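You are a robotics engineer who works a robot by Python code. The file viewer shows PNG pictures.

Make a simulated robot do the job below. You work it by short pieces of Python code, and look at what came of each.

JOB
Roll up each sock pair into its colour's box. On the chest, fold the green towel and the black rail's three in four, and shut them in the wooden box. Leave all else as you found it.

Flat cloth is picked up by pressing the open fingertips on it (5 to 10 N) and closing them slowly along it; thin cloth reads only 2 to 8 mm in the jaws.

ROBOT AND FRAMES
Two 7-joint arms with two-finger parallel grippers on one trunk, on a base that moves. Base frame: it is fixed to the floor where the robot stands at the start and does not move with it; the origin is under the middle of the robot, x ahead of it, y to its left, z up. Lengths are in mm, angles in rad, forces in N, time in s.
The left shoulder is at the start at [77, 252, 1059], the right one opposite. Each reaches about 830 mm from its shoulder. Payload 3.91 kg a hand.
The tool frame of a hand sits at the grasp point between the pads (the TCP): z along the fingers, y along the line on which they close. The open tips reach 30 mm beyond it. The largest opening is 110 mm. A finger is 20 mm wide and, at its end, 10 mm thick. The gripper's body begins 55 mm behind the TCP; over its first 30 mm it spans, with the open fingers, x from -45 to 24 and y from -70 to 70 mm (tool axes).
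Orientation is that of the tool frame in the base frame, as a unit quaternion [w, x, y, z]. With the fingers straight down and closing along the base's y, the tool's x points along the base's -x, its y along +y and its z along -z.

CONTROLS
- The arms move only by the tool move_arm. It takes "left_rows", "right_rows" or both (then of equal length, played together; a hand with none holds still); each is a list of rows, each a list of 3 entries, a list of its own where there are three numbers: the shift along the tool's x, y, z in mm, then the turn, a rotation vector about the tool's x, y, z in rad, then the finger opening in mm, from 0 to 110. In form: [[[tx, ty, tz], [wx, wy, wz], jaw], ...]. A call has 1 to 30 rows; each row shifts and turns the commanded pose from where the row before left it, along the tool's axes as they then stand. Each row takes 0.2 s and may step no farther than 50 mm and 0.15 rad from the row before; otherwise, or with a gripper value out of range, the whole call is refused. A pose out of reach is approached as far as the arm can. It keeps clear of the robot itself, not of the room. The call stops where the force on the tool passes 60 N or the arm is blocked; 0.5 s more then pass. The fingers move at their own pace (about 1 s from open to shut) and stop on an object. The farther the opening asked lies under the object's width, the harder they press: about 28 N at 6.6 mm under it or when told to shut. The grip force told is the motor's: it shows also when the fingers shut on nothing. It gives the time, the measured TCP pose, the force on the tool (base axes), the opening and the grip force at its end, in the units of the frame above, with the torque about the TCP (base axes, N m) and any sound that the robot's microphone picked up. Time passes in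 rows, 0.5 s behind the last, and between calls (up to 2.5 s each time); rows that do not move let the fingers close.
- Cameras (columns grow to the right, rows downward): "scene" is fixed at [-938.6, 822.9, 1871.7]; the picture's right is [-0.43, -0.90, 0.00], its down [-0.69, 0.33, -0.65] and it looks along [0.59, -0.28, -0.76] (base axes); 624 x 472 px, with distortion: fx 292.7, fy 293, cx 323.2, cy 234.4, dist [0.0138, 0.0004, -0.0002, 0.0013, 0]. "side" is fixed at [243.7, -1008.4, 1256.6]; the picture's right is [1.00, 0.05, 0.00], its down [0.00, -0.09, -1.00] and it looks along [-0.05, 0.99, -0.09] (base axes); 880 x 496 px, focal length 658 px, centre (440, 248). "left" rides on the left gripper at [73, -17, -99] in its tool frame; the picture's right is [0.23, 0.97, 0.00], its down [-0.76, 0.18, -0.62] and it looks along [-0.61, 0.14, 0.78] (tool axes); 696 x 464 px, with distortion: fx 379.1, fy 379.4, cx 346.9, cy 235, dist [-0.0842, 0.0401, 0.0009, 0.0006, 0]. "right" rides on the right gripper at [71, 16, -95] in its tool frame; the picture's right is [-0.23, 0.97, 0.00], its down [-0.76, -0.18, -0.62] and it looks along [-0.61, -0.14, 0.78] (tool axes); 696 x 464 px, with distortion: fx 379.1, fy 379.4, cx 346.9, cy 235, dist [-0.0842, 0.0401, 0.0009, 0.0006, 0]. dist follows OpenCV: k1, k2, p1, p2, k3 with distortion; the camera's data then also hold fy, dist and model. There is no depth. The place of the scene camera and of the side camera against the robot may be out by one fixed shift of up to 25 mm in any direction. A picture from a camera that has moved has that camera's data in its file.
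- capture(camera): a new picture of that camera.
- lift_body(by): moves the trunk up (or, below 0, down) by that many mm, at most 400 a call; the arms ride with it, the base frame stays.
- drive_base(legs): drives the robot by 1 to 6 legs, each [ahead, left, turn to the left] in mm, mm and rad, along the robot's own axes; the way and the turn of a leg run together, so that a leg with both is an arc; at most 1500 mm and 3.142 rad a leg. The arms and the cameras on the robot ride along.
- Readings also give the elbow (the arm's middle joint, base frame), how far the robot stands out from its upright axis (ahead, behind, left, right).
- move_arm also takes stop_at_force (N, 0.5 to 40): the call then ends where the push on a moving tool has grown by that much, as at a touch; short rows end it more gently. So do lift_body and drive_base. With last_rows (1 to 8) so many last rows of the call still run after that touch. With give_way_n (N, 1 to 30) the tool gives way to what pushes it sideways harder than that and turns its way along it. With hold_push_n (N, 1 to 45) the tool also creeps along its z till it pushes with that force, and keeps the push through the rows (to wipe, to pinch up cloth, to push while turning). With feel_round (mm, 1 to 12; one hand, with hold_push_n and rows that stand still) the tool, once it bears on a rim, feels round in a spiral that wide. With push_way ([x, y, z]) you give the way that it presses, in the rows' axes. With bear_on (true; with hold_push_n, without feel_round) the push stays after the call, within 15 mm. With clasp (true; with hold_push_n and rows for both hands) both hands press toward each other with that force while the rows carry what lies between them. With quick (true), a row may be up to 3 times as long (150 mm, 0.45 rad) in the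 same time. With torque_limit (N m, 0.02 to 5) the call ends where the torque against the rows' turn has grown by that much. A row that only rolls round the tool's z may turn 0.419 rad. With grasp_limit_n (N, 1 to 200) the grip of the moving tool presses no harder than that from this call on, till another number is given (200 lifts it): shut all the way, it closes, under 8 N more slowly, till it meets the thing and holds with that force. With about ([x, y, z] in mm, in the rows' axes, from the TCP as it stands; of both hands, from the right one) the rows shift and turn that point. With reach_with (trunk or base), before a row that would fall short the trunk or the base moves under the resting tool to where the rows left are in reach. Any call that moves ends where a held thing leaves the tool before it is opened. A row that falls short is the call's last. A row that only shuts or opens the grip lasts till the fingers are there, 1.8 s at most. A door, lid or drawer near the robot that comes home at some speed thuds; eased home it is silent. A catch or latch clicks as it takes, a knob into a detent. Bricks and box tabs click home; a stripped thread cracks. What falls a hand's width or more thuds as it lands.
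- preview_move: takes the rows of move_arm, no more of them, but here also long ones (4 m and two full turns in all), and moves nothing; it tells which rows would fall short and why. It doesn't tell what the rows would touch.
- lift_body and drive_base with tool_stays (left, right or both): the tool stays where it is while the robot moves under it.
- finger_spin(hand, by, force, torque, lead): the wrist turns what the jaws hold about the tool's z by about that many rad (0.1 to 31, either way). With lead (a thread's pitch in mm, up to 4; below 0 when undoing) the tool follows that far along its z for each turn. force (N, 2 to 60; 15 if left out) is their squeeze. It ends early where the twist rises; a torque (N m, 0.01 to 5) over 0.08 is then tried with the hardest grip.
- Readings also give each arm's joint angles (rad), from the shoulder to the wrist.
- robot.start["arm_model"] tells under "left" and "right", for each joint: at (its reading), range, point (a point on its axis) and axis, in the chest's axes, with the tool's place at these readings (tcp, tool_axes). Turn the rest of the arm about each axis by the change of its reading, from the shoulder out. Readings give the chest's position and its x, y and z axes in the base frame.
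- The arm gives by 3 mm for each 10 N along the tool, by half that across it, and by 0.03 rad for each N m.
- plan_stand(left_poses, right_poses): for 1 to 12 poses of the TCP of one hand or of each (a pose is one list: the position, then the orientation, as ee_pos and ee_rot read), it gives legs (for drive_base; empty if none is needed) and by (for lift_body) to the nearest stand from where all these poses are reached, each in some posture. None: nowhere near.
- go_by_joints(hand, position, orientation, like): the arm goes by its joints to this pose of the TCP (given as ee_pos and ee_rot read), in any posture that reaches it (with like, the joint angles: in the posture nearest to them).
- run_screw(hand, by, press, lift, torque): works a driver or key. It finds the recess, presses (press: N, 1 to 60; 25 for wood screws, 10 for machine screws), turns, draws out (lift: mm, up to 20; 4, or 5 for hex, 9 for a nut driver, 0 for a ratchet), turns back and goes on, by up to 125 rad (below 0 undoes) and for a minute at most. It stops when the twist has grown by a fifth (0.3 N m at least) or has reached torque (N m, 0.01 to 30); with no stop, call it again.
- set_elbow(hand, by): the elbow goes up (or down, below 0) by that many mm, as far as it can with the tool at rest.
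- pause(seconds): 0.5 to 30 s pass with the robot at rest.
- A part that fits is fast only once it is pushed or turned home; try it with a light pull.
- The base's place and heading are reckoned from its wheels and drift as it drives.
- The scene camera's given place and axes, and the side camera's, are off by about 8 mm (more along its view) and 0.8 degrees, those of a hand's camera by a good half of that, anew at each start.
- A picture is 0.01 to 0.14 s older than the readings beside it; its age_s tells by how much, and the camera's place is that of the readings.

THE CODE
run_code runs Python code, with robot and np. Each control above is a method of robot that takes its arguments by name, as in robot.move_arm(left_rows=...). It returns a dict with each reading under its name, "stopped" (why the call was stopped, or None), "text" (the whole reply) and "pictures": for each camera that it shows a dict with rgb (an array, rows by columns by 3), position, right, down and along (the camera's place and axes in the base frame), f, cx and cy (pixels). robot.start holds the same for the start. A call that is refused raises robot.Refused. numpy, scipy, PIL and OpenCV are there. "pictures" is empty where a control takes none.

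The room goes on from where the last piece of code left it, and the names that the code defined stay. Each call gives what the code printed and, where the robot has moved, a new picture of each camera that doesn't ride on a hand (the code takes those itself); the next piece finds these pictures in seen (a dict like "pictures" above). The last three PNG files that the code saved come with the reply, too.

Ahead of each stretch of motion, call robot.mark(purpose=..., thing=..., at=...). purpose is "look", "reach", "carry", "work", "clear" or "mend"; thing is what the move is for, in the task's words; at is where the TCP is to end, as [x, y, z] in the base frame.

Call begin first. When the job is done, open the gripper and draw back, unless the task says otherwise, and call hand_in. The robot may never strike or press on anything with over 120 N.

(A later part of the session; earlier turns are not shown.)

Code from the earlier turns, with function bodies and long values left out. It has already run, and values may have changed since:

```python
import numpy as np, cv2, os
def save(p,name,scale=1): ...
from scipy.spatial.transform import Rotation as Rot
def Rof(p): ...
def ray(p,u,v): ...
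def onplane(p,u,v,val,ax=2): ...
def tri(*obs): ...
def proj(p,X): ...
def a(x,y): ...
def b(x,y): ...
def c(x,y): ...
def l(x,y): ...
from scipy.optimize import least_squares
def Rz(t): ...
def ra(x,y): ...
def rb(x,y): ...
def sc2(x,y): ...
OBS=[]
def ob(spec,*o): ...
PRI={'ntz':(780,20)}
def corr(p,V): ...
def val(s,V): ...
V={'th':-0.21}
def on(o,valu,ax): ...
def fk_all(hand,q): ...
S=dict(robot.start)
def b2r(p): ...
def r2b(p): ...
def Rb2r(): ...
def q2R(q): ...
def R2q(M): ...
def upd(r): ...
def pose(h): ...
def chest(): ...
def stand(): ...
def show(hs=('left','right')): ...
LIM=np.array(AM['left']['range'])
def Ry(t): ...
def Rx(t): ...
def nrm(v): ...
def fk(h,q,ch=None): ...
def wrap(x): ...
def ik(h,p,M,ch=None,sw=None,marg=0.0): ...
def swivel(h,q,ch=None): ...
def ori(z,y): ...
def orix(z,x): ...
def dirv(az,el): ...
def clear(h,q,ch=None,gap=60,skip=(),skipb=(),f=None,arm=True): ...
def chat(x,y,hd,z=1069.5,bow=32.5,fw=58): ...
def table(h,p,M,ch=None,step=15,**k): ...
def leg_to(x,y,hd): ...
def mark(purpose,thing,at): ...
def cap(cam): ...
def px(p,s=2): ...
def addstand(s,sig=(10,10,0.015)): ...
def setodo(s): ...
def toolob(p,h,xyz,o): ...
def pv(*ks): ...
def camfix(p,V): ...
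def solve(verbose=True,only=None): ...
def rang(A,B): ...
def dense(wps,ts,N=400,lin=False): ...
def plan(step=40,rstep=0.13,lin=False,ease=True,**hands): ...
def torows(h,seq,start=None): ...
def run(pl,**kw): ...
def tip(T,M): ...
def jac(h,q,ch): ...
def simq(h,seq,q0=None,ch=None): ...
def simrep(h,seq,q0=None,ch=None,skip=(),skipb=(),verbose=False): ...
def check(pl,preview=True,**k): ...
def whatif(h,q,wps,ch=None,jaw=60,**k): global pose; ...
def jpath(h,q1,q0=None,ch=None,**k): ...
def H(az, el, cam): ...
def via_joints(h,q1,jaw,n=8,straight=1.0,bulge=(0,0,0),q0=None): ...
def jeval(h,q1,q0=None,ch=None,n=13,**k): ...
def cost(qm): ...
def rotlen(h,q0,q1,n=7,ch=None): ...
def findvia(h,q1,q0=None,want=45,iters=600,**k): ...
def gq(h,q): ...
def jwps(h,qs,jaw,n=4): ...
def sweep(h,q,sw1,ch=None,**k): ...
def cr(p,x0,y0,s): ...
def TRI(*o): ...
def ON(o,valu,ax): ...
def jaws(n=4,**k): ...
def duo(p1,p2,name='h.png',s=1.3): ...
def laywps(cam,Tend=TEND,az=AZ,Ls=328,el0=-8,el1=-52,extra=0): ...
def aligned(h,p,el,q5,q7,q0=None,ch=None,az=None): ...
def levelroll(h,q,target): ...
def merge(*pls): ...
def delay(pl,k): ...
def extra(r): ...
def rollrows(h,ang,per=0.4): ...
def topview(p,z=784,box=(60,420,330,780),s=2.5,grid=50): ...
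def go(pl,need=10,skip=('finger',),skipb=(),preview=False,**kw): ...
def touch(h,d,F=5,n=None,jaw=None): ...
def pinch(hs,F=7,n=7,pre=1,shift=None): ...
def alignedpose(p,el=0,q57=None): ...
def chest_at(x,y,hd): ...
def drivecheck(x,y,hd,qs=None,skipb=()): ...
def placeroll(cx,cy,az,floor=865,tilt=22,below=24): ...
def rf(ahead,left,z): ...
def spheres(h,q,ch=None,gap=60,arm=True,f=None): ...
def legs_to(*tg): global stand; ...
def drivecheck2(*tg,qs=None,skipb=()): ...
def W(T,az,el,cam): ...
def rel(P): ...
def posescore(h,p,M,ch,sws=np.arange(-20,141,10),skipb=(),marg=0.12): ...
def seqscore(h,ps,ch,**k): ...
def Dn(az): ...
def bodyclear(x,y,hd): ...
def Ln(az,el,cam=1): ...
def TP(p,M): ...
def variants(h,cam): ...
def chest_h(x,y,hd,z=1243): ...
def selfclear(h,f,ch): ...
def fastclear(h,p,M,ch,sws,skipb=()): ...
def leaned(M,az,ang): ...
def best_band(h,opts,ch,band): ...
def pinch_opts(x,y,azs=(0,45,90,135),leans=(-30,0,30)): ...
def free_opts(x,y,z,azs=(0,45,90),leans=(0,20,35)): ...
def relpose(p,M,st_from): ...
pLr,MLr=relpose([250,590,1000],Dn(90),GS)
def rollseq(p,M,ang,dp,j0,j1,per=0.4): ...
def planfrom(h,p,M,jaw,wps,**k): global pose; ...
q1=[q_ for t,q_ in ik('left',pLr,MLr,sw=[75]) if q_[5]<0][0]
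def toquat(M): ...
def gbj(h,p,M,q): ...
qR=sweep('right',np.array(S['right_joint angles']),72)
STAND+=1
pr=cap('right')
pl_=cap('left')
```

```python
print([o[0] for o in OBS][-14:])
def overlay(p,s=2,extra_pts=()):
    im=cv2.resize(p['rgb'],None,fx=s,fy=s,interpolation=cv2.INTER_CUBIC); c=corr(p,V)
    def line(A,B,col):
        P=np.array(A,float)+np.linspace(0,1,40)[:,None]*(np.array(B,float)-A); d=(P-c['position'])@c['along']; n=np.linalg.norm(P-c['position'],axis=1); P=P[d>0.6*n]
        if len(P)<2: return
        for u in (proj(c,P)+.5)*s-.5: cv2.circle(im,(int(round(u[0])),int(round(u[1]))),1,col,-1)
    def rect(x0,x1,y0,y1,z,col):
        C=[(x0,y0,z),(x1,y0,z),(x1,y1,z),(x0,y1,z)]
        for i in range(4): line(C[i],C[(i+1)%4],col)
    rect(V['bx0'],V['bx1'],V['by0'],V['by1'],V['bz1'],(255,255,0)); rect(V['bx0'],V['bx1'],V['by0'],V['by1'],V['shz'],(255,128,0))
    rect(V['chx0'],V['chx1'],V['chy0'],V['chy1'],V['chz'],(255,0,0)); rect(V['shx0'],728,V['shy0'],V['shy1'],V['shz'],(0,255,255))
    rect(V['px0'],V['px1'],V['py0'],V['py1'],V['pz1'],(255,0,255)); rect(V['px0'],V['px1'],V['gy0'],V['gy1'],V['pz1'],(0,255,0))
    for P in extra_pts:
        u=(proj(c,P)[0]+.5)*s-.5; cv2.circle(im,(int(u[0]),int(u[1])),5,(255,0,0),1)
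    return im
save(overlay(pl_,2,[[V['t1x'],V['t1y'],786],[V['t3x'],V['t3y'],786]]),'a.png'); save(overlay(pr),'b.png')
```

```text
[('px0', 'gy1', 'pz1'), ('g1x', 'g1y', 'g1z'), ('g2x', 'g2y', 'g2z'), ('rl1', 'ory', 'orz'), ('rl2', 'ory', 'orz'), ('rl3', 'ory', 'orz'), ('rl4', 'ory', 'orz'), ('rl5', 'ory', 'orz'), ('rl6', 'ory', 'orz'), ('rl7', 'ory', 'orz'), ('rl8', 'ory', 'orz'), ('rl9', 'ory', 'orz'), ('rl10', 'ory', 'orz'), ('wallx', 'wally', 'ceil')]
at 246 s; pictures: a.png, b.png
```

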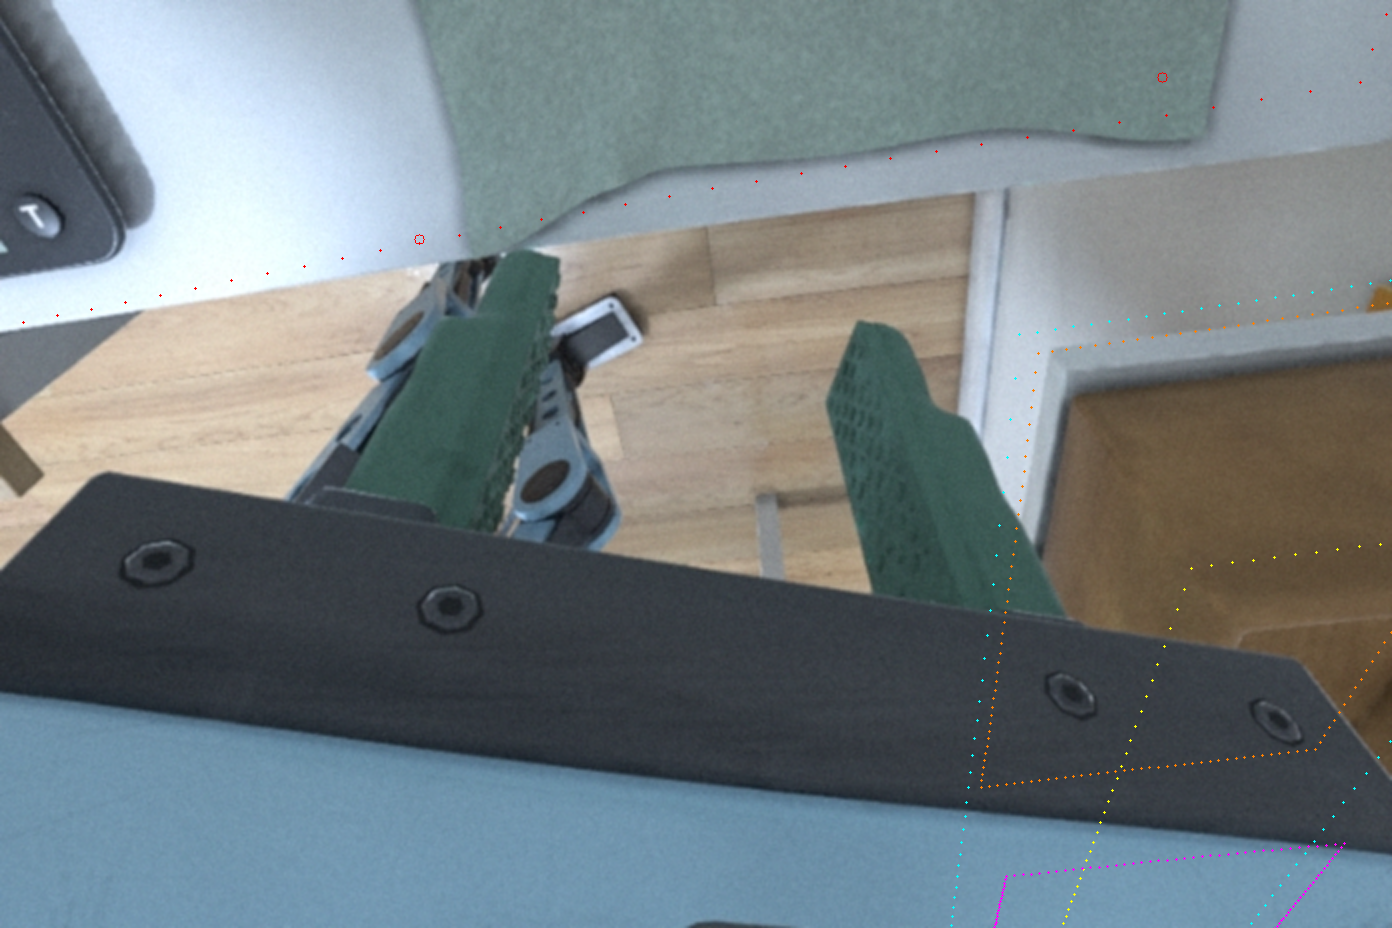

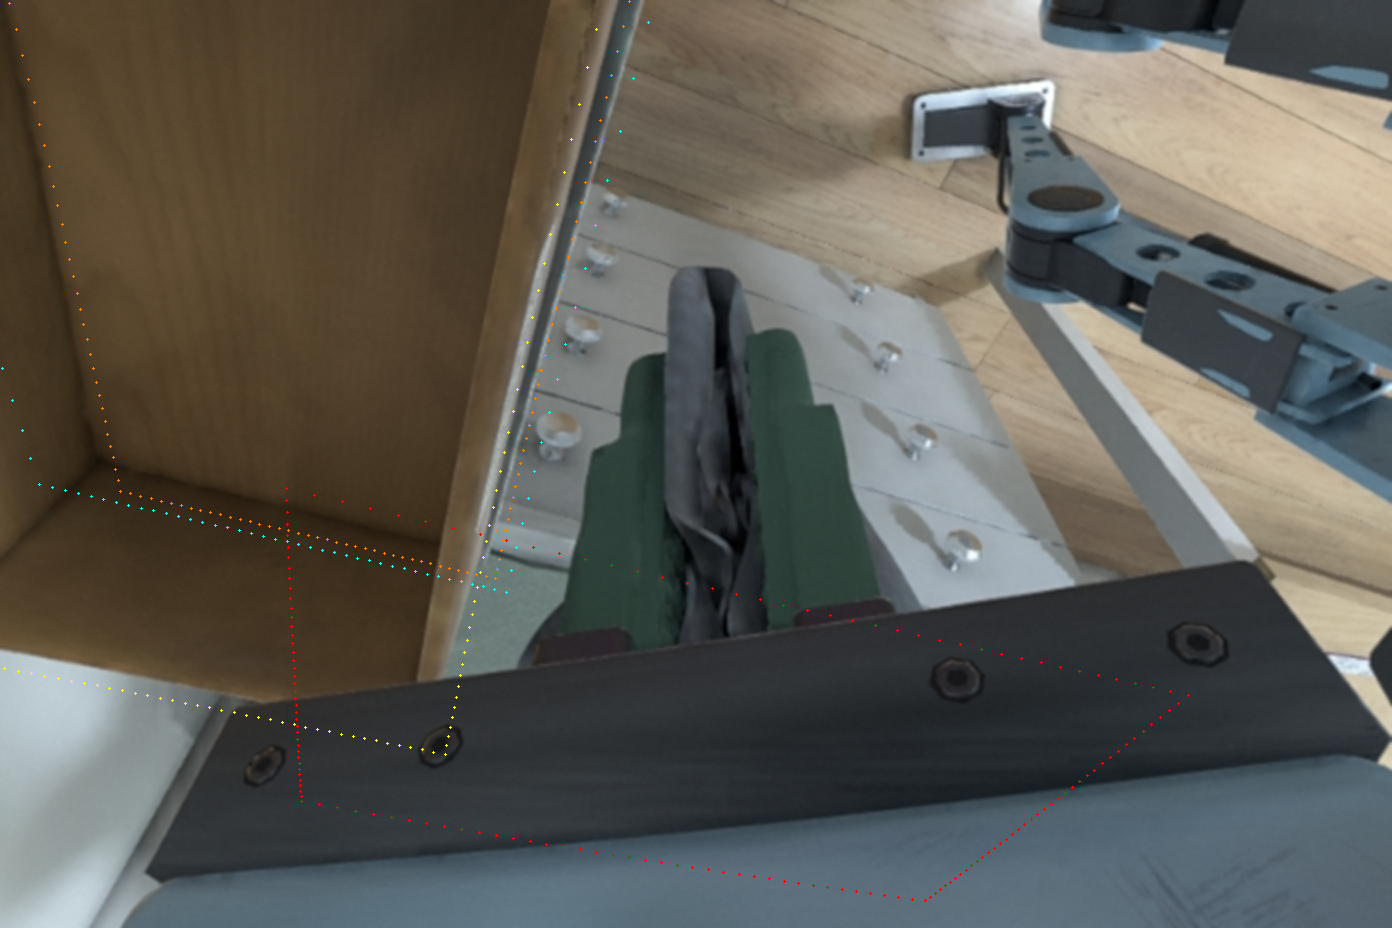

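```python
def reg(pts=(),lines=(),sig=(25,25,0.04)):
    s=STAND; names=['st%d_%s'%(s,k) for k in 'xya']; x0=np.array([V[n] for n in names],float)
    sx,sy,_=S['robot x, y, heading']
    def vv(X): return np.array([V[t] if isinstance(t,str) else t for t in X],float)
    def res(x):
        W=dict(V); W.update(zip(names,x)); out=[]
        for X,(p,u,v) in pts: out+=list((proj(corr(p,W),vv(X))[0]-[u,v])/2)
        for A,B,(p,u,v) in lines:
            c=corr(p,W); A,B=vv(A),vv(B); dr=nrm(onplane(c,u,v,c['position'][2]-100 if abs(c['along'][2])>0.3 else c['position'][0]+100,2 if abs(c['along'][2])>0.3 else 0)-c['position'])
            n=nrm(np.cross(A-c['position'],B-c['position'])); out.append(380*(n@dr)/2)
        return np.r_[out,(x-x0)/sig]
    o=least_squares(res,x0,x_scale=[1,1,0.002],loss='soft_l1'); b0=np.array(stand())
    V.update(zip(names,o.x)); setodo(s)
    for n in names: PRI[n]=(V[n],PRI[n][1]/4)
    print('res px',np.round(res(o.x)[:-3]*2,1),'stand',np.round(b0[:2]),round(np.degrees(b0[2]),1),'->',np.round(stand()[:2]),round(np.degrees(stand()[2]),1))
CE=(('chx0','chy0','chz'),('chx1','chy0','chz')); BF=(('bx0','by0','bz1'),('bx0','by1','bz1')); BL=(('bx0','by1','bz1'),('bx1','by1','bz1')); BR=(('bx0','by0','bz1'),('bx1','by0','bz1')); BB=(('bx1','by0','bz1'),('bx1','by1','bz1')); SE=(('shx0','shy1','shz'),(728,'shy1','shz')); SF=(('shx0','shy0','shz'),('shx0','shy1','shz'))
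fl=px(pl_); fr=px(pr)
reg(pts=[(('shx0','shy1','shz'),fl(1058,350)),(('bx0','by1','shz'),fl(1075,398)),(('t3x','t3y',786),fl(1205,140))],
    lines=[(*CE,fl(0,333)),(*CE,fl(800,215)),(*CE,fl(1390,143)),(*SE,fl(1390,308)),(*BF,fr(598,5)),(*BF,fr(445,670)),(*BL,fr(0,650)),(*BL,fr(250,700))])
save(overlay(pl_,1.5,[[V['t1x'],V['t1y'],786],[V['t3x'],V['t3y'],786]]),'a.png'); save(overlay(pr,1.5),'b.png')
```

```text
res px [ -1.3  12.   -1.8  -2.7  -4.3  -4.4   3.9   2.2  -0.1 -11.6  -2.1  -7.8  -6.1  -4.9] stand [46. 15.] 22.3 -> [45. 14.] 24.9
at 246 s; pictures: a.png, b.png
```

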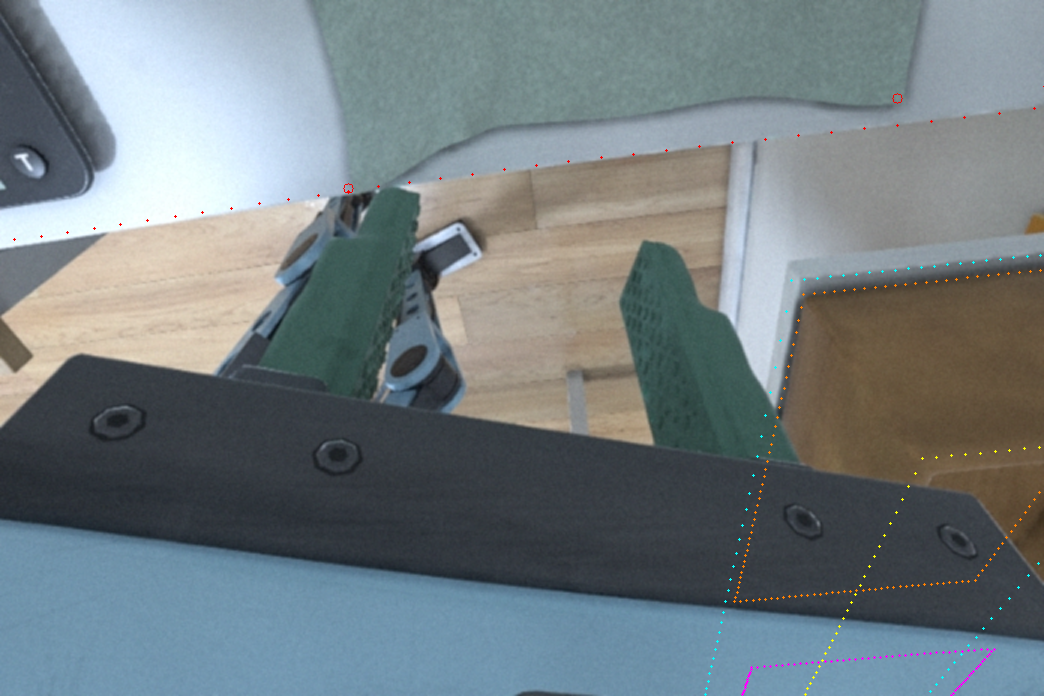

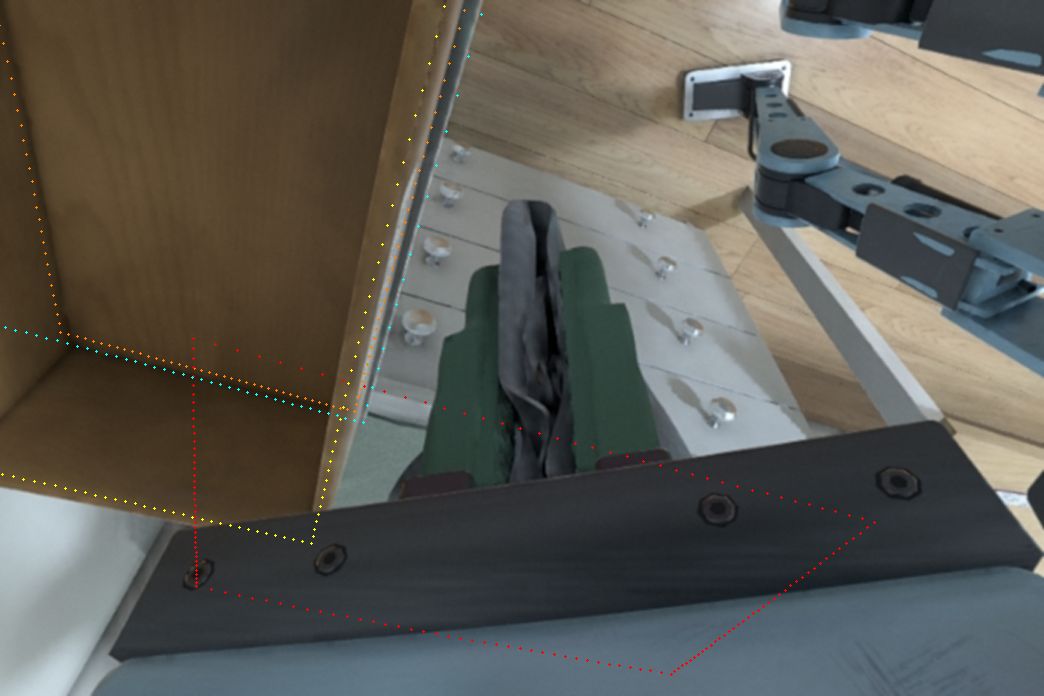

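```python
w,Mt,p3=placeroll(577,-300,62,tilt=28,below=20)
mid=(np.array([510,-150,1015.]),orix([0,0,-1],dirv(-45,0)),0)
pl=plan(step=35,right=[mid,(w[0][0],w[0][1],0)])
r=go(pl,skipb=('sb',)); show(['right'])
pr=cap('right'); save(overlay(pr,1.6),'b.png')
```

```text
right 14 rows, clear ((22, 'cam', 'prail'), 13) short [] sw 100
   >> ["right joints allow a turn about the tool's z of: [4.887, -1.047]"]
t 250.3 stopped None stand [45. 14.] 24.9 chest [  47.4   15.3 1243.1] trunk [-492.0, 22.0]
right [ 584.4 -333.3  970.1] z [0.0, 0.0, -1.0] y [-0.47, -0.88, -0.0] gap 12.9 grip 8.3 F [ 0.  -0.5  0.4] 
   q [1.21, 1.59, -1.24, 1.83, 1.52, -1.32, -1.97] elbow [ 333.2 -497.6 1236.3]
at 251 s; pictures: scene, side, b.png
```

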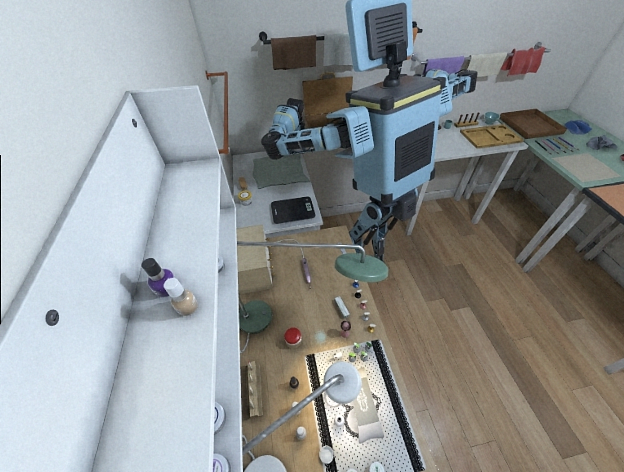

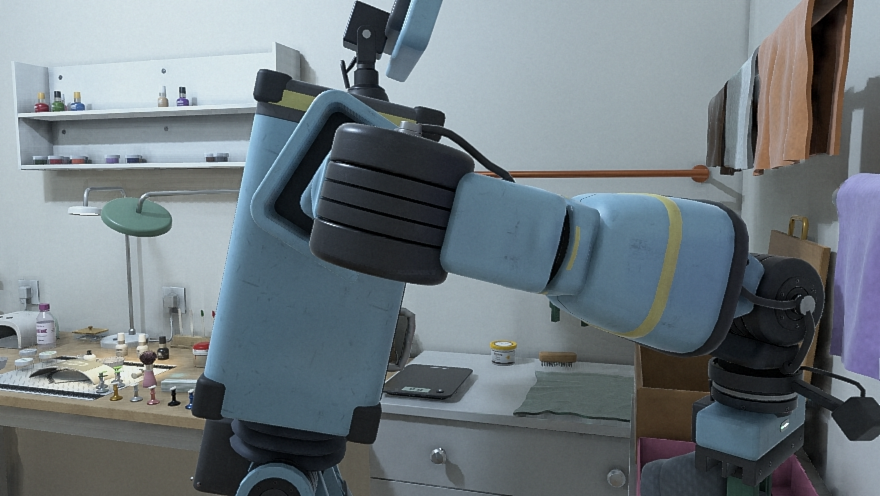

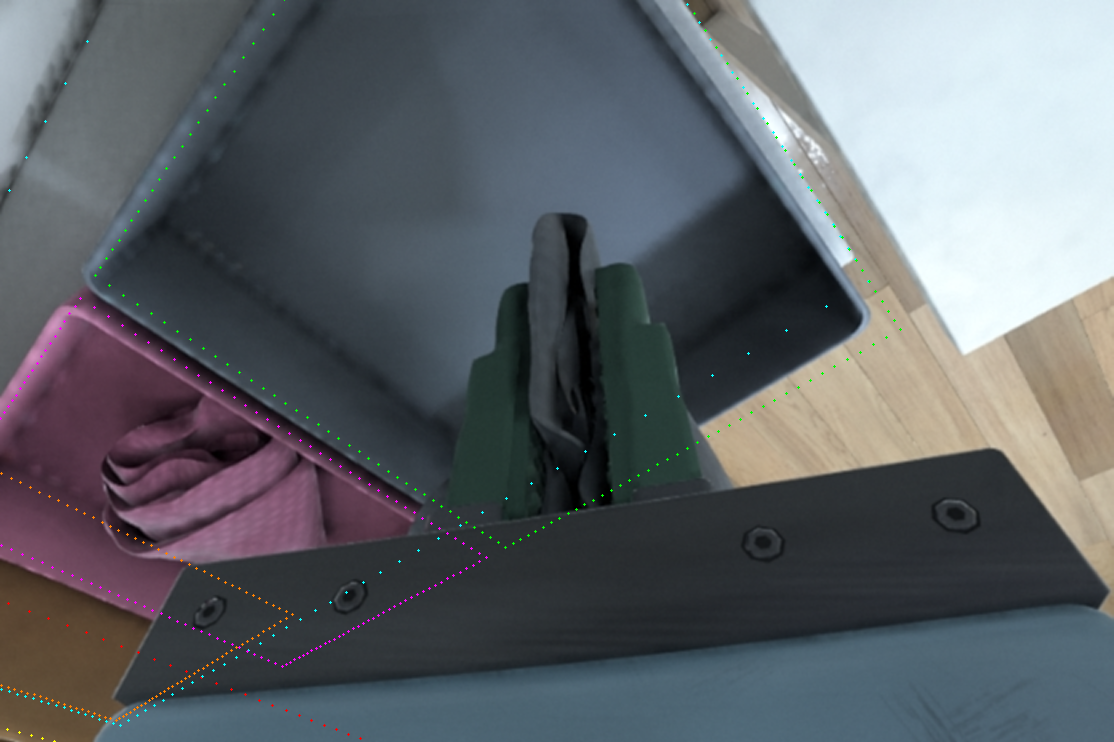

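```python
w,Mt,p3=placeroll(582,-296,62,tilt=28,below=22)
pl=plan(step=22,rstep=0.1,right=[(a_,b_,0) for a_,b_ in w[1:]])
r=go(pl,skipb=('sb',),need=5); show(['right'])
pr0=cap('right')
if not r['stopped']:
    mark('clear','grey sock roll',p3+[0,0,100])
    seq=[(p3+[0,0,dz],Mt,j) for dz,j in ((1,32),(5,48),(10,66),(15,84),(20,100))]
    r=run({'right':seq},grasp_limit_n=200); show(['right'])
pr=cap('right'); duo(pr0,pr,'b.png',1.2)
```

```text
right 9 rows, clear ((19, 'cam', 'wallX'), 8) short [] sw 94
   >> ["right joints allow a turn about the tool's z of: [4.887, -1.047]"]
t 253.5 stopped None stand [45. 14.] 24.9 chest [  47.    15.1 1243.5] trunk [-492.0, 22.0]
right [ 601.8 -305.8  907.3] z [-0.22, -0.42, -0.88] y [-0.42, -0.78, 0.47] gap 12.5 grip 8.2 F [-0.4 -0.9  0.7] 
   q [1.28, 1.19, -1.39, 1.55, 1.25, -1.75, -1.84] elbow [ 419.7 -417.5 1170. ]
   >> ["right joints allow a turn about the tool's z of: [4.887, -1.047]"]
t 255.2 stopped None stand [45. 14.] 24.9 chest [  47.    15.2 1243.5] trunk [-492.0, 22.0]
right [ 601.2 -306.   927.7] z [-0.22, -0.41, -0.88] y [-0.41, -0.78, 0.47] gap 100.2 grip 0.1 F [-0.1 -1.2  0. ] 
   q [1.31, 1.21, -1.37, 1.58, 1.27, -1.79, -1.84] elbow [ 418.3 -421.  1176.9]
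at 256 s; pictures: scene, side, b.png
```

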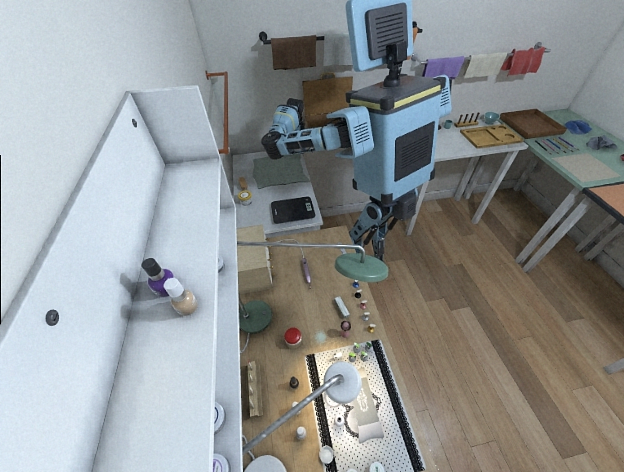

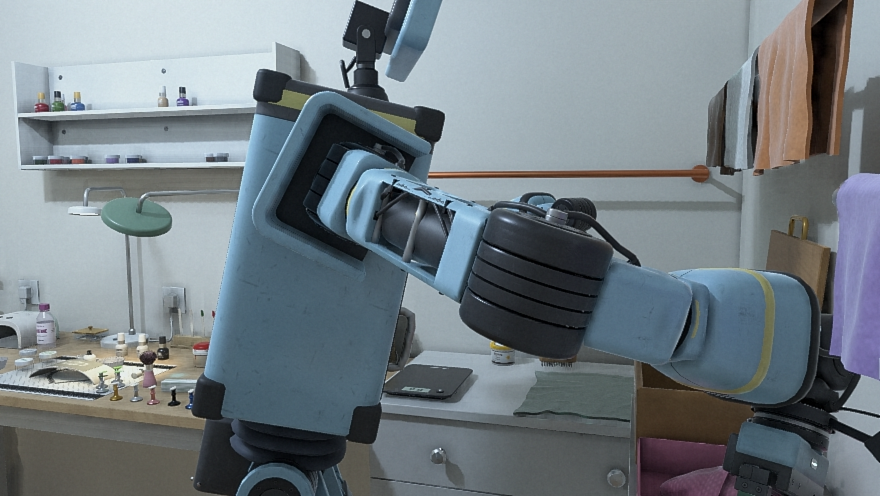

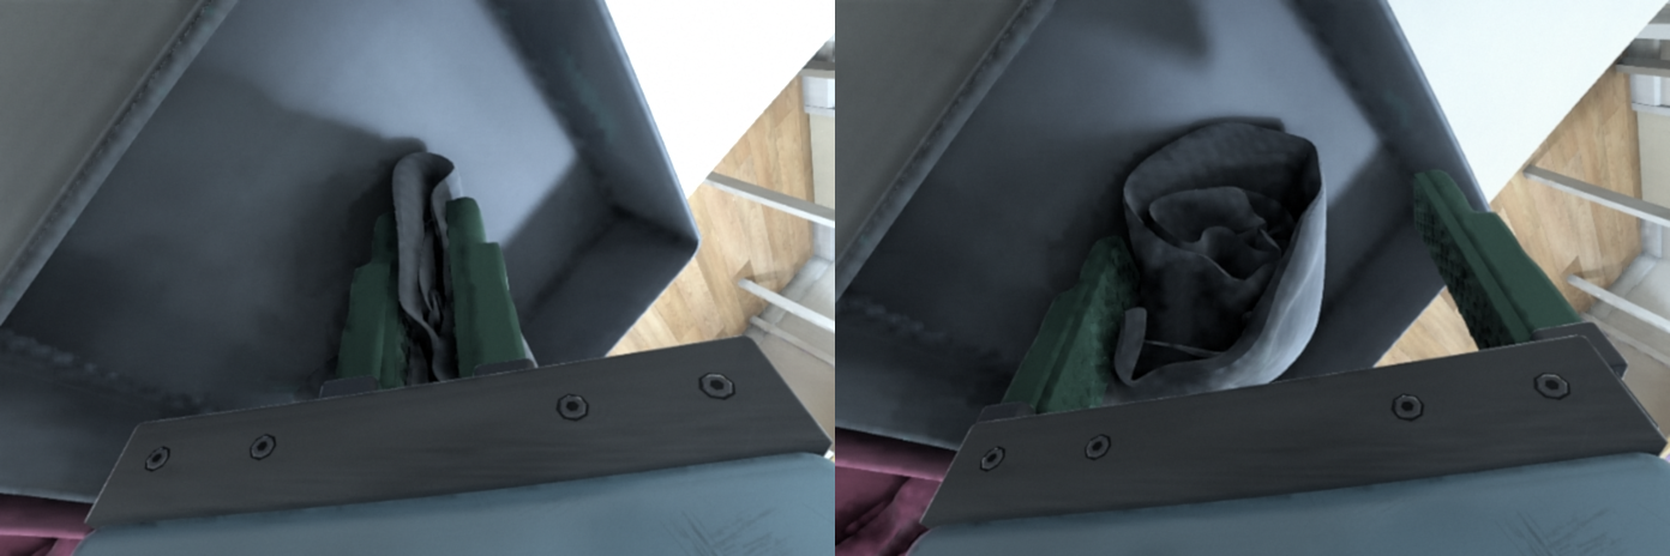

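```python
d62=dirv(62,0); pR,_=pose('right')
pl=plan(step=28,right=[(pR+d62*10+[0,0,22],Mt,108),(pR+d62*4+[-8,0,62],leaned(Dn(-28),62,-14),108),([555,-285,1015],Dn(-34),100)])
r=go(pl,skipb=('sb',),need=5); show(['right'])
pr=cap('right'); save(pr,'b.png',1.6)
```

```text
right 6 rows, clear ((16, 'cam', 'wallX'), 0) short [] sw 94
   >> ["right joints allow a turn about the tool's z of: [4.538, -1.222]"]
t 260.4 stopped None stand [45. 14.] 24.9 chest [  47.1   15.3 1243.5] trunk [-492.0, 22.0]
right [ 555.1 -284.6 1014.1] z [-0.0, -0.01, -1.0] y [-0.56, -0.83, 0.01] gap 101.4 grip 0.1 F [ 0.3 -0.8  0.5] 
   q [1.32, 1.59, -1.22, 2.01, 1.52, -1.47, -1.68] elbow [ 335.  -496.  1237.9]
at 260 s; pictures: scene, side, b.png
```

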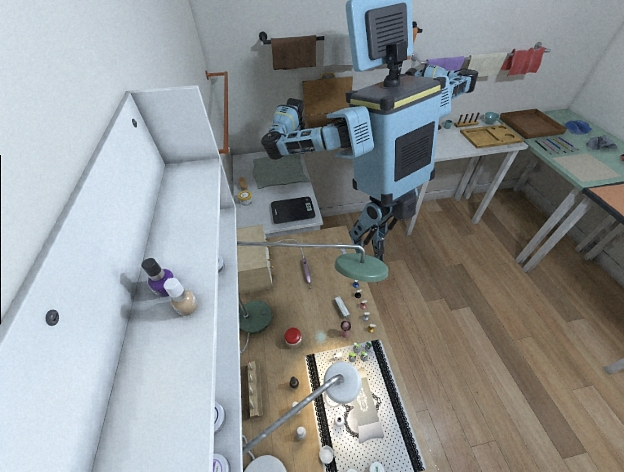

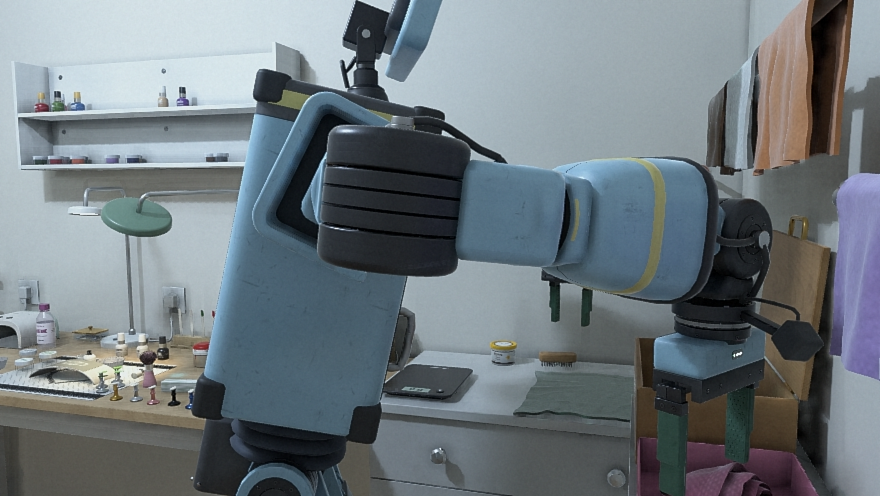

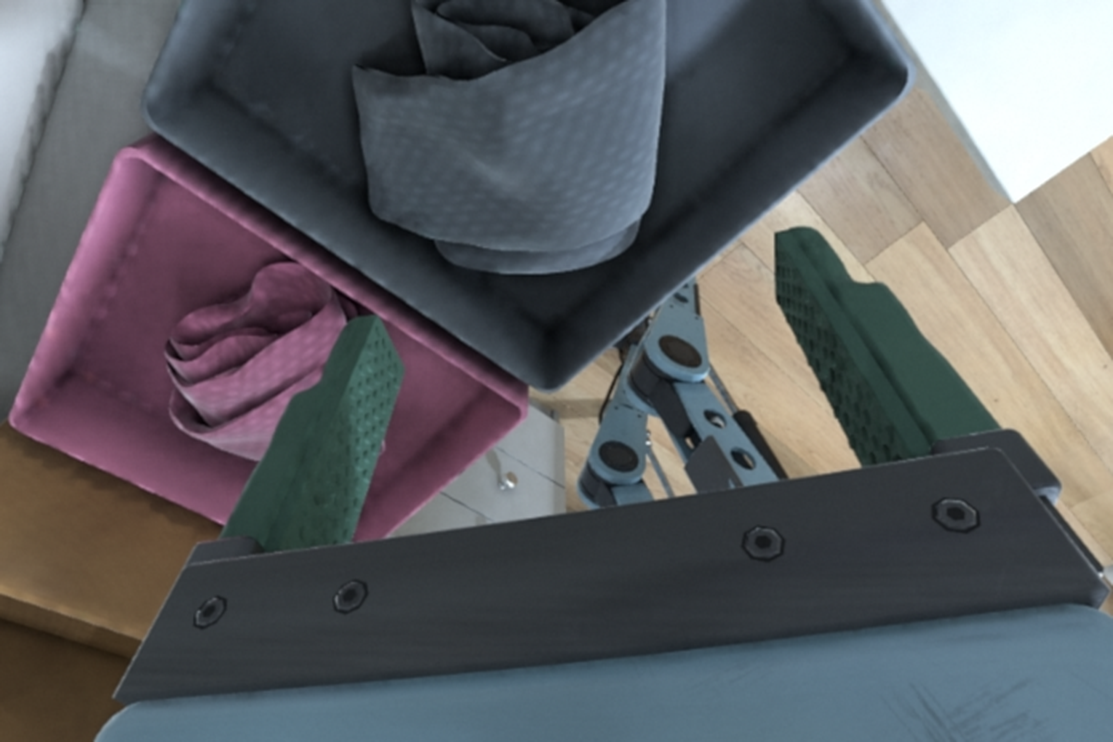

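```python
def simseq(h,q,wps,ch,jaw=60,step=35,skipb=(),lab=''):
    f=fk(h,q,ch); seq=planfrom(h,f['p'],f['M'],jaw,wps,step=step); qs=simq(h,seq,q,ch)
    cl=min((clear(h,x[0],ch,gap=w[2],skip=('finger',),skipb=skipb),i) for i,(x,w) in enumerate(zip(qs,seq)))
    sc=min(selfclear(h,fk(h,x[0],ch),ch) for x in qs); bad=[i for i,x in enumerate(qs) if x[2]>3 or x[3]>0.03]
    mg=min(np.min(np.minimum(x[0]-LIM[:,0],LIM[:,1]-x[0])) for x in qs)
    print('   ',lab,h,len(seq),'clear',cl,'self',round(sc),'short',bad,'jm',round(mg,2),'minq4',round(min(x[0][3] for x in qs),2),'sw',[round(swivel(h,qs[i][0],ch)) for i in(0,len(qs)//2,-1)],np.round(qs[-1][0],1).tolist())
    return qs[-1][0]
ML0=Dn(92); MR0=Dn(-88)
for gs in ((90,105,45),(120,105,45),(120,105,52),(90,110,52),(140,110,45),(130,100,40)):
    print(gs,bodyclear(*gs)); ch=chest_at(*gs)
    pr_,Mr_=relpose([330,380,1000],Dn(-80),gs)
    qR=simseq('right',np.array(S['right_joint angles']),[([470,-80,1025],Dn(-65),80),(pr_,Mr_,64)],chest(),lab='pre')
    qR=simseq('right',qR,[([300,430,900],MR0,64),([300,430,812],MR0,64)],ch,lab='down')
    qR=simseq('right',qR,[([285,430,812],MR0,0),([330,433,900],MR0,0),([390,437,890],MR0,0),([432,441,830],MR0,0),([490,441,850],MR0,30)],ch,lab='fold')
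    qL=simseq('left',np.array(S['left_joint angles']),[([300,632,900],ML0,64),([300,632,812],ML0,64)],ch,lab='down')
    qL=simseq('left',qL,[([285,632,812],ML0,0),([330,635,900],ML0,0),([390,639,890],ML0,0),([432,643,830],ML0,0),([490,643,850],leaned(ML0,20,20),30)],ch,lab='fold')
```

```text
(90, 105, 45) (33, 'leg', 'knobL')
    pre right 16 clear ((29, 'wrist', 'btow'), 0) self 60 short [] jm 0.2 minq4 1.81 sw [93, 77, 69] [1.4, 0.2, -1.4, 1.8, 1.3, -1.8, 0.6]
    down right 7 clear ((27, 'upper', 'wbF'), 6) self 30 short [] jm 0.23 minq4 1.33 sw [69, 68, 67] [1.2, -0.0, -1.6, 1.3, 1.0, -1.5, 0.6]
    fold right 12 clear ((14, 'fore', 'wbL'), 9) self 27 short [] jm 0.35 minq4 1.12 sw [67, 70, 74] [1.3, 0.2, -1.4, 1.1, 1.1, -1.4, 0.1]
    down left 7 clear ((78, 'body', 'jar'), 6) self 101 short [] jm 0.3 minq4 1.26 sw [74, 74, 75] [1.2, 0.5, -1.3, 1.3, 1.1, -1.4, -1.6]
    fold left 13 clear ((71, 'body', 'jar'), 1) self 28 short [9] jm 0.15 minq4 0.19 sw [76, 72, 68] [1.4, 0.0, -1.3, 0.6, 1.1, -1.0, -1.8]
(120, 105, 45) (33, 'leg', 'knobL')
    pre right 17 clear ((29, 'wrist', 'btow'), 0) self 52 short [] jm 0.19 minq4 1.82 sw [93, 77, 68] [1.4, 0.1, -1.4, 1.8, 1.3, -1.8, 0.7]
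    down right 7 clear ((21, 'upper', 'wbF'), 6) self 23 short [] jm 0.22 minq4 1.33 sw [68, 67, 67] [1.2, -0.1, -1.6, 1.3, 1.0, -1.5, 0.6]
    fold right 12 clear ((11, 'fore', 'wbF'), 9) self 20 short [] jm 0.3 minq4 1.19 sw [66, 70, 73] [1.3, 0.2, -1.5, 1.2, 1.1, -1.4, 0.2]
    down left 7 clear ((78, 'body', 'jar'), 6) self 111 short [] jm 0.3 minq4 1.37 sw [74, 76, 77] [1.2, 0.6, -1.3, 1.4, 1.1, -1.4, -1.6]
    fold left 13 clear ((71, 'body', 'jar'), 1) self 58 short [] jm 0.47 minq4 0.67 sw [78, 73, 69] [1.3, 0.2, -1.3, 0.8, 1.0, -1.1, -1.7]
(120, 105, 52) (36, 'leg', 'knobL')
    pre right 15 clear ((29, 'wrist', 'btow'), 0) self 67 short [] jm 0.19 minq4 1.93 sw [93, 78, 69] [1.4, 0.2, -1.3, 1.9, 1.3, -1.8, 0.8]
    down right 7 clear ((14, 'upper', 'wbF'), 6) self 40 short [] jm 0.21 minq4 1.44 sw [68, 67, 67] [1.2, 0.1, -1.6, 1.4, 1.0, -1.5, 0.7]
    fold right 12 clear ((10, 'fore', 'wbL'), 9) self 36 short [] jm 0.38 minq4 1.35 sw [67, 70, 75] [1.3, 0.3, -1.4, 1.4, 1.1, -1.4, 0.3]
    down left 8 clear ((78, 'body', 'jar'), 7) self 90 short [] jm 0.29 minq4 1.21 sw [74, 73, 74] [1.2, 0.4, -1.3, 1.2, 1.1, -1.4, -1.7]
    fold left 13 clear ((71, 'body', 'jar'), 1) self 17 short [9, 10] jm 0.15 minq4 0.19 sw [75, 71, 68] [1.4, -0.1, -1.3, 0.4, 1.1, -1.0, -1.9]
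(90, 110, 52) (35, 'leg', 'knobL')
    pre right 15 clear ((29, 'wrist', 'btow'), 0) self 76 short [] jm 0.2 minq4 1.94 sw [93, 79, 69] [1.4, 0.3, -1.3, 1.9, 1.3, -1.8, 0.7]
    down right 7 clear ((15, 'upper', 'wbF'), 6) self 49 short [] jm 0.22 minq4 1.47 sw [69, 68, 68] [1.2, 0.1, -1.5, 1.5, 1.0, -1.5, 0.7]
    fold right 12 clear ((11, 'fore', 'wbL'), 9) self 45 short [] jm 0.39 minq4 1.32 sw [68, 71, 75] [1.3, 0.4, -1.4, 1.3, 1.1, -1.4, 0.3]
    down left 8 clear ((78, 'body', 'jar'), 7) self 79 short [] jm 0.28 minq4 1.09 sw [73, 72, 73] [1.2, 0.3, -1.3, 1.1, 1.1, -1.4, -1.7]
    fold left 13 clear ((71, 'body', 'jar'), 1) self 5 short [8, 9, 10, 11, 12] jm 0.03 minq4 0.06 sw [73, 70, -109] [1.4, -0.3, -1.4, 0.1, 1.3, -0.9, -2.1]
(140, 110, 45) (28, 'leg', 'knobL')
    pre right 17 clear ((28, 'wrist', 'btow'), 0) self 48 short [] jm 0.18 minq4 1.85 sw [93, 77, 68] [1.4, 0.1, -1.4, 1.8, 1.3, -1.8, 0.7]
    down right 7 clear ((17, 'upper', 'wbF'), 6) self 20 short [] jm 0.22 minq4 1.35 sw [68, 67, 66] [1.2, -0.1, -1.6, 1.3, 1.0, -1.5, 0.7]
    fold right 12 clear ((10, 'fore', 'wbL'), 9) self 16 short [] jm 0.27 minq4 1.25 sw [66, 69, 73] [1.3, 0.2, -1.5, 1.3, 1.1, -1.4, 0.3]
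    down left 7 clear ((78, 'body', 'jar'), 6) self 118 short [] jm 0.3 minq4 1.46 sw [74, 77, 78] [1.1, 0.7, -1.3, 1.5, 1.1, -1.4, -1.6]
    fold left 13 clear ((71, 'body', 'jar'), 1) self 70 short [] jm 0.47 minq4 0.86 sw [79, 73, 69] [1.3, 0.3, -1.3, 1.0, 1.0, -1.1, -1.6]
(130, 100, 40) (38, 'leg', 'knobL')
    pre right 18 clear ((29, 'wrist', 'btow'), 0) self 38 short [] jm 0.19 minq4 1.73 sw [93, 75, 68] [1.4, -0.0, -1.4, 1.7, 1.2, -1.8, 0.6]
    down right 7 clear ((31, 'upper', 'wbF'), 6) self 7 short [] jm 0.2 minq4 1.21 sw [68, 67, 67] [1.2, -0.2, -1.6, 1.2, 1.0, -1.4, 0.6]
    fold right 12 clear ((14, 'fore', 'wbL'), 9) self 4 short [] jm 0.17 minq4 1.05 sw [66, 69, 73] [1.3, -0.0, -1.5, 1.0, 1.1, -1.4, 0.2]
    down left 8 clear ((78, 'body', 'jar'), 7) self 129 short [] jm 0.3 minq4 1.49 sw [75, 79, 81] [1.1, 0.8, -1.3, 1.5, 1.1, -1.3, -1.5]
    fold left 13 clear ((71, 'body', 'jar'), 1) self 84 short [] jm 0.48 minq4 0.93 sw [81, 75, 71] [1.3, 0.4, -1.2, 1.1, 1.0, -1.1, -1.6]
at 260 s; pictures: none, as the robot has not moved
```

```python
GS=(122,105,47); ch=chest_at(*GS)
def jpath(h,q1,q0=None,ch=None,n=12,**k):
    q0=np.array(S[h+'_joint angles'] if q0 is None else q0); o=[]
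    for t in np.linspace(0,1,n+1): q=q0+(q1-q0)*t; o.append((clear(h,q,ch,**k),round(t,2),np.round(fk(h,q,ch)['p']).tolist()))
    print('   jpath',h,min(o),'mid',o[n//2][2]); return min(o)[0][0]
def qfor(h,p,M,sw,ch=None,near=None):
    c=[q_ for t,q_ in ik(h,p,M,ch,sw=[sw]) if q_[5]<0 and q_[0]>-0.3]
    near=np.array(S[h+'_joint angles']) if near is None else near
    return min(c,key=lambda q_:np.abs(q_-near).sum())
pr_,Mr_=relpose([315,405,985],Dn(-88),GS); print(pr_)
for sw in (82,90,98):
    q1=qfor('right',pr_,Mr_,sw); jpath('right',q1); drivecheck2(GS,qs={'right':q1}); print(fk('right',q1,ch)['E'])
    qR=simseq('right',q1,[([300,430,900],MR0,64),([300,430,812],MR0,64)],ch,lab='down')
    qR=simseq('right',qR,[([285,430,812],MR0,0),([330,433,900],MR0,0),([390,437,890],MR0,0),([432,441,830],MR0,0),([490,441,850],leaned(MR0,10,15),30)],ch,lab='fold')
```

```text
[336.1 219.2 985. ]
   jpath right ((-9, 'finger', 'wbR'), np.float64(0.5), [521.0, 2.0, 968.0]) mid [521.0, 2.0, 968.0]
{'left': ((84, 'fore', 'orail'), 0, 15), 'right': ((47, 'upper', 'btow'), 0, 15)}
[ 540.3  194.4 1173.6]
    down right 7 clear ((51, 'fore', 'wbF'), 6) self 30 short [] jm 0.34 minq4 1.36 sw [82, 82, 81] [1.3, -0.1, -1.8, 1.4, 1.2, -1.3, 0.7]
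    fold right 13 clear ((25, 'fore', 'wbL'), 10) self 26 short [] jm 0.31 minq4 1.3 sw [81, 83, 92] [1.5, 0.2, -1.8, 1.3, 1.1, -1.3, 0.5]
   jpath right ((-7, 'finger', 'wbR'), np.float64(0.5), [519.0, 11.0, 974.0]) mid [519.0, 11.0, 974.0]
{'left': ((84, 'fore', 'orail'), 0, 15), 'right': ((23, 'upper', 'btow'), 0, 15)}
[ 542.4  198.7 1204.6]
    down right 7 clear ((34, 'upper', 'btow'), 0) self 29 short [] jm 0.32 minq4 1.36 sw [90, 89, 89] [1.4, -0.1, -1.9, 1.4, 1.2, -1.2, 0.8]
    fold right 13 clear ((30, 'cam', 'wbL'), 12) self 25 short [] jm 0.29 minq4 1.3 sw [89, 91, 99] [1.6, 0.1, -1.9, 1.3, 1.2, -1.3, 0.6]
   jpath right ((-8, 'finger', 'wbF'), np.float64(0.67), [466.0, 105.0, 984.0]) mid [515.0, 22.0, 980.0]
{'left': ((84, 'fore', 'orail'), 0, 15), 'right': ((9, 'upper', 'btow'), 0, 15)}
[ 540.2  203.1 1235.5]
    down right 7 clear ((19, 'upper', 'btow'), 0) self 27 short [] jm 0.29 minq4 1.36 sw [98, 97, 97] [1.5, -0.1, -2.0, 1.4, 1.3, -1.2, 0.8]
    fold right 13 clear ((30, 'cam', 'wbL'), 12) self 23 short [] jm 0.26 minq4 1.3 sw [96, 99, 107] [1.6, 0.1, -2.0, 1.3, 1.3, -1.2, 0.6]
at 260 s; pictures: none, as the robot has not moved
```

```python
mark('reach','green towel',[300,430,815])
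pl=plan(step=42,right=[([465,-80,1022],Dn(-68),80),(pr_,Mr_,64)],left=[(pose('left')[0],None,60),(relpose([290,625,975],ML0,GS)[0],relpose([290,625,975],ML0,GS)[1],64)])
r=go(pl)
q=np.array(S['right_joint angles']); q1=sweep('right',q,83); dz=fk('right',q1)['E'][2]-fk('right',q)['E'][2]
r=extra(upd(robot.set_elbow(hand='right',by=float(dz))))
assert drivecheck2(GS)>25
r=extra(upd(robot.drive_base(legs=legs_to(GS)))); STAND+=1; addstand(STAND); show()
pr=cap('right'); pl_=cap('left'); save(overlay(pl_,1.7),'a.png'); save(overlay(pr,1.7),'b.png')
```

```text
right 15 rows, clear ((30, 'wrist', 'btow'), 0) short [] sw 67
left 15 rows, clear ((97, 'body', 'wbF'), 14) short [] sw 74
   >> ["left joints allow a turn about the tool's z of: [1.571, -4.538]", "right joints allow a turn about the tool's z of: [2.269, -3.84]"]
  sweep 72 -> 83 ((100, 'upper', 'btow'), 83) [1.61, 0.07, -1.58, 1.75, 1.38, -1.58, 0.89] dz 43
{'left': ((81, 'fore', 'orail'), 0, 15), 'right': ((44, 'upper', 'btow'), 0, 15)}
   >> ['stops so far: 1', "stopped in leg 1: the robot was blocked (the scanner: something stands in the base's way); the commanded pose is now the measured one"]
t 270.6 stopped stopped in leg 1: the robot was blocked (the scanner: something stands in the base's way); the commanded pose is now the measured one stand [114.  86.] 43.0 chest [ 113.9   88.3 1243.2] trunk [-492.0, 23.0]
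left [314.1 593.2 974.7] z [-0.0, -0.0, -1.0] y [1.0, -0.03, -0.0] gap 64.4 grip 0.0 F [0.3 0.2 0. ] 
   q [1.38, 0.7, -1.2, 1.65, 1.27, -1.69, -1.49] elbow [   6.9  600.6 1139.1]
right [324.1 371.4 986.2] z [0.0, 0.0, -1.0] y [-1.0, 0.03, -0.0] gap 65.5 grip 0.0 F [ 0.5 -0.6  0.3] 
   q [1.6, 0.07, -1.57, 1.75, 1.38, -1.59, 0.88] elbow [ 535.4  147.2 1176.1]
at 271 s; pictures: scene, side, a.png, b.png
```

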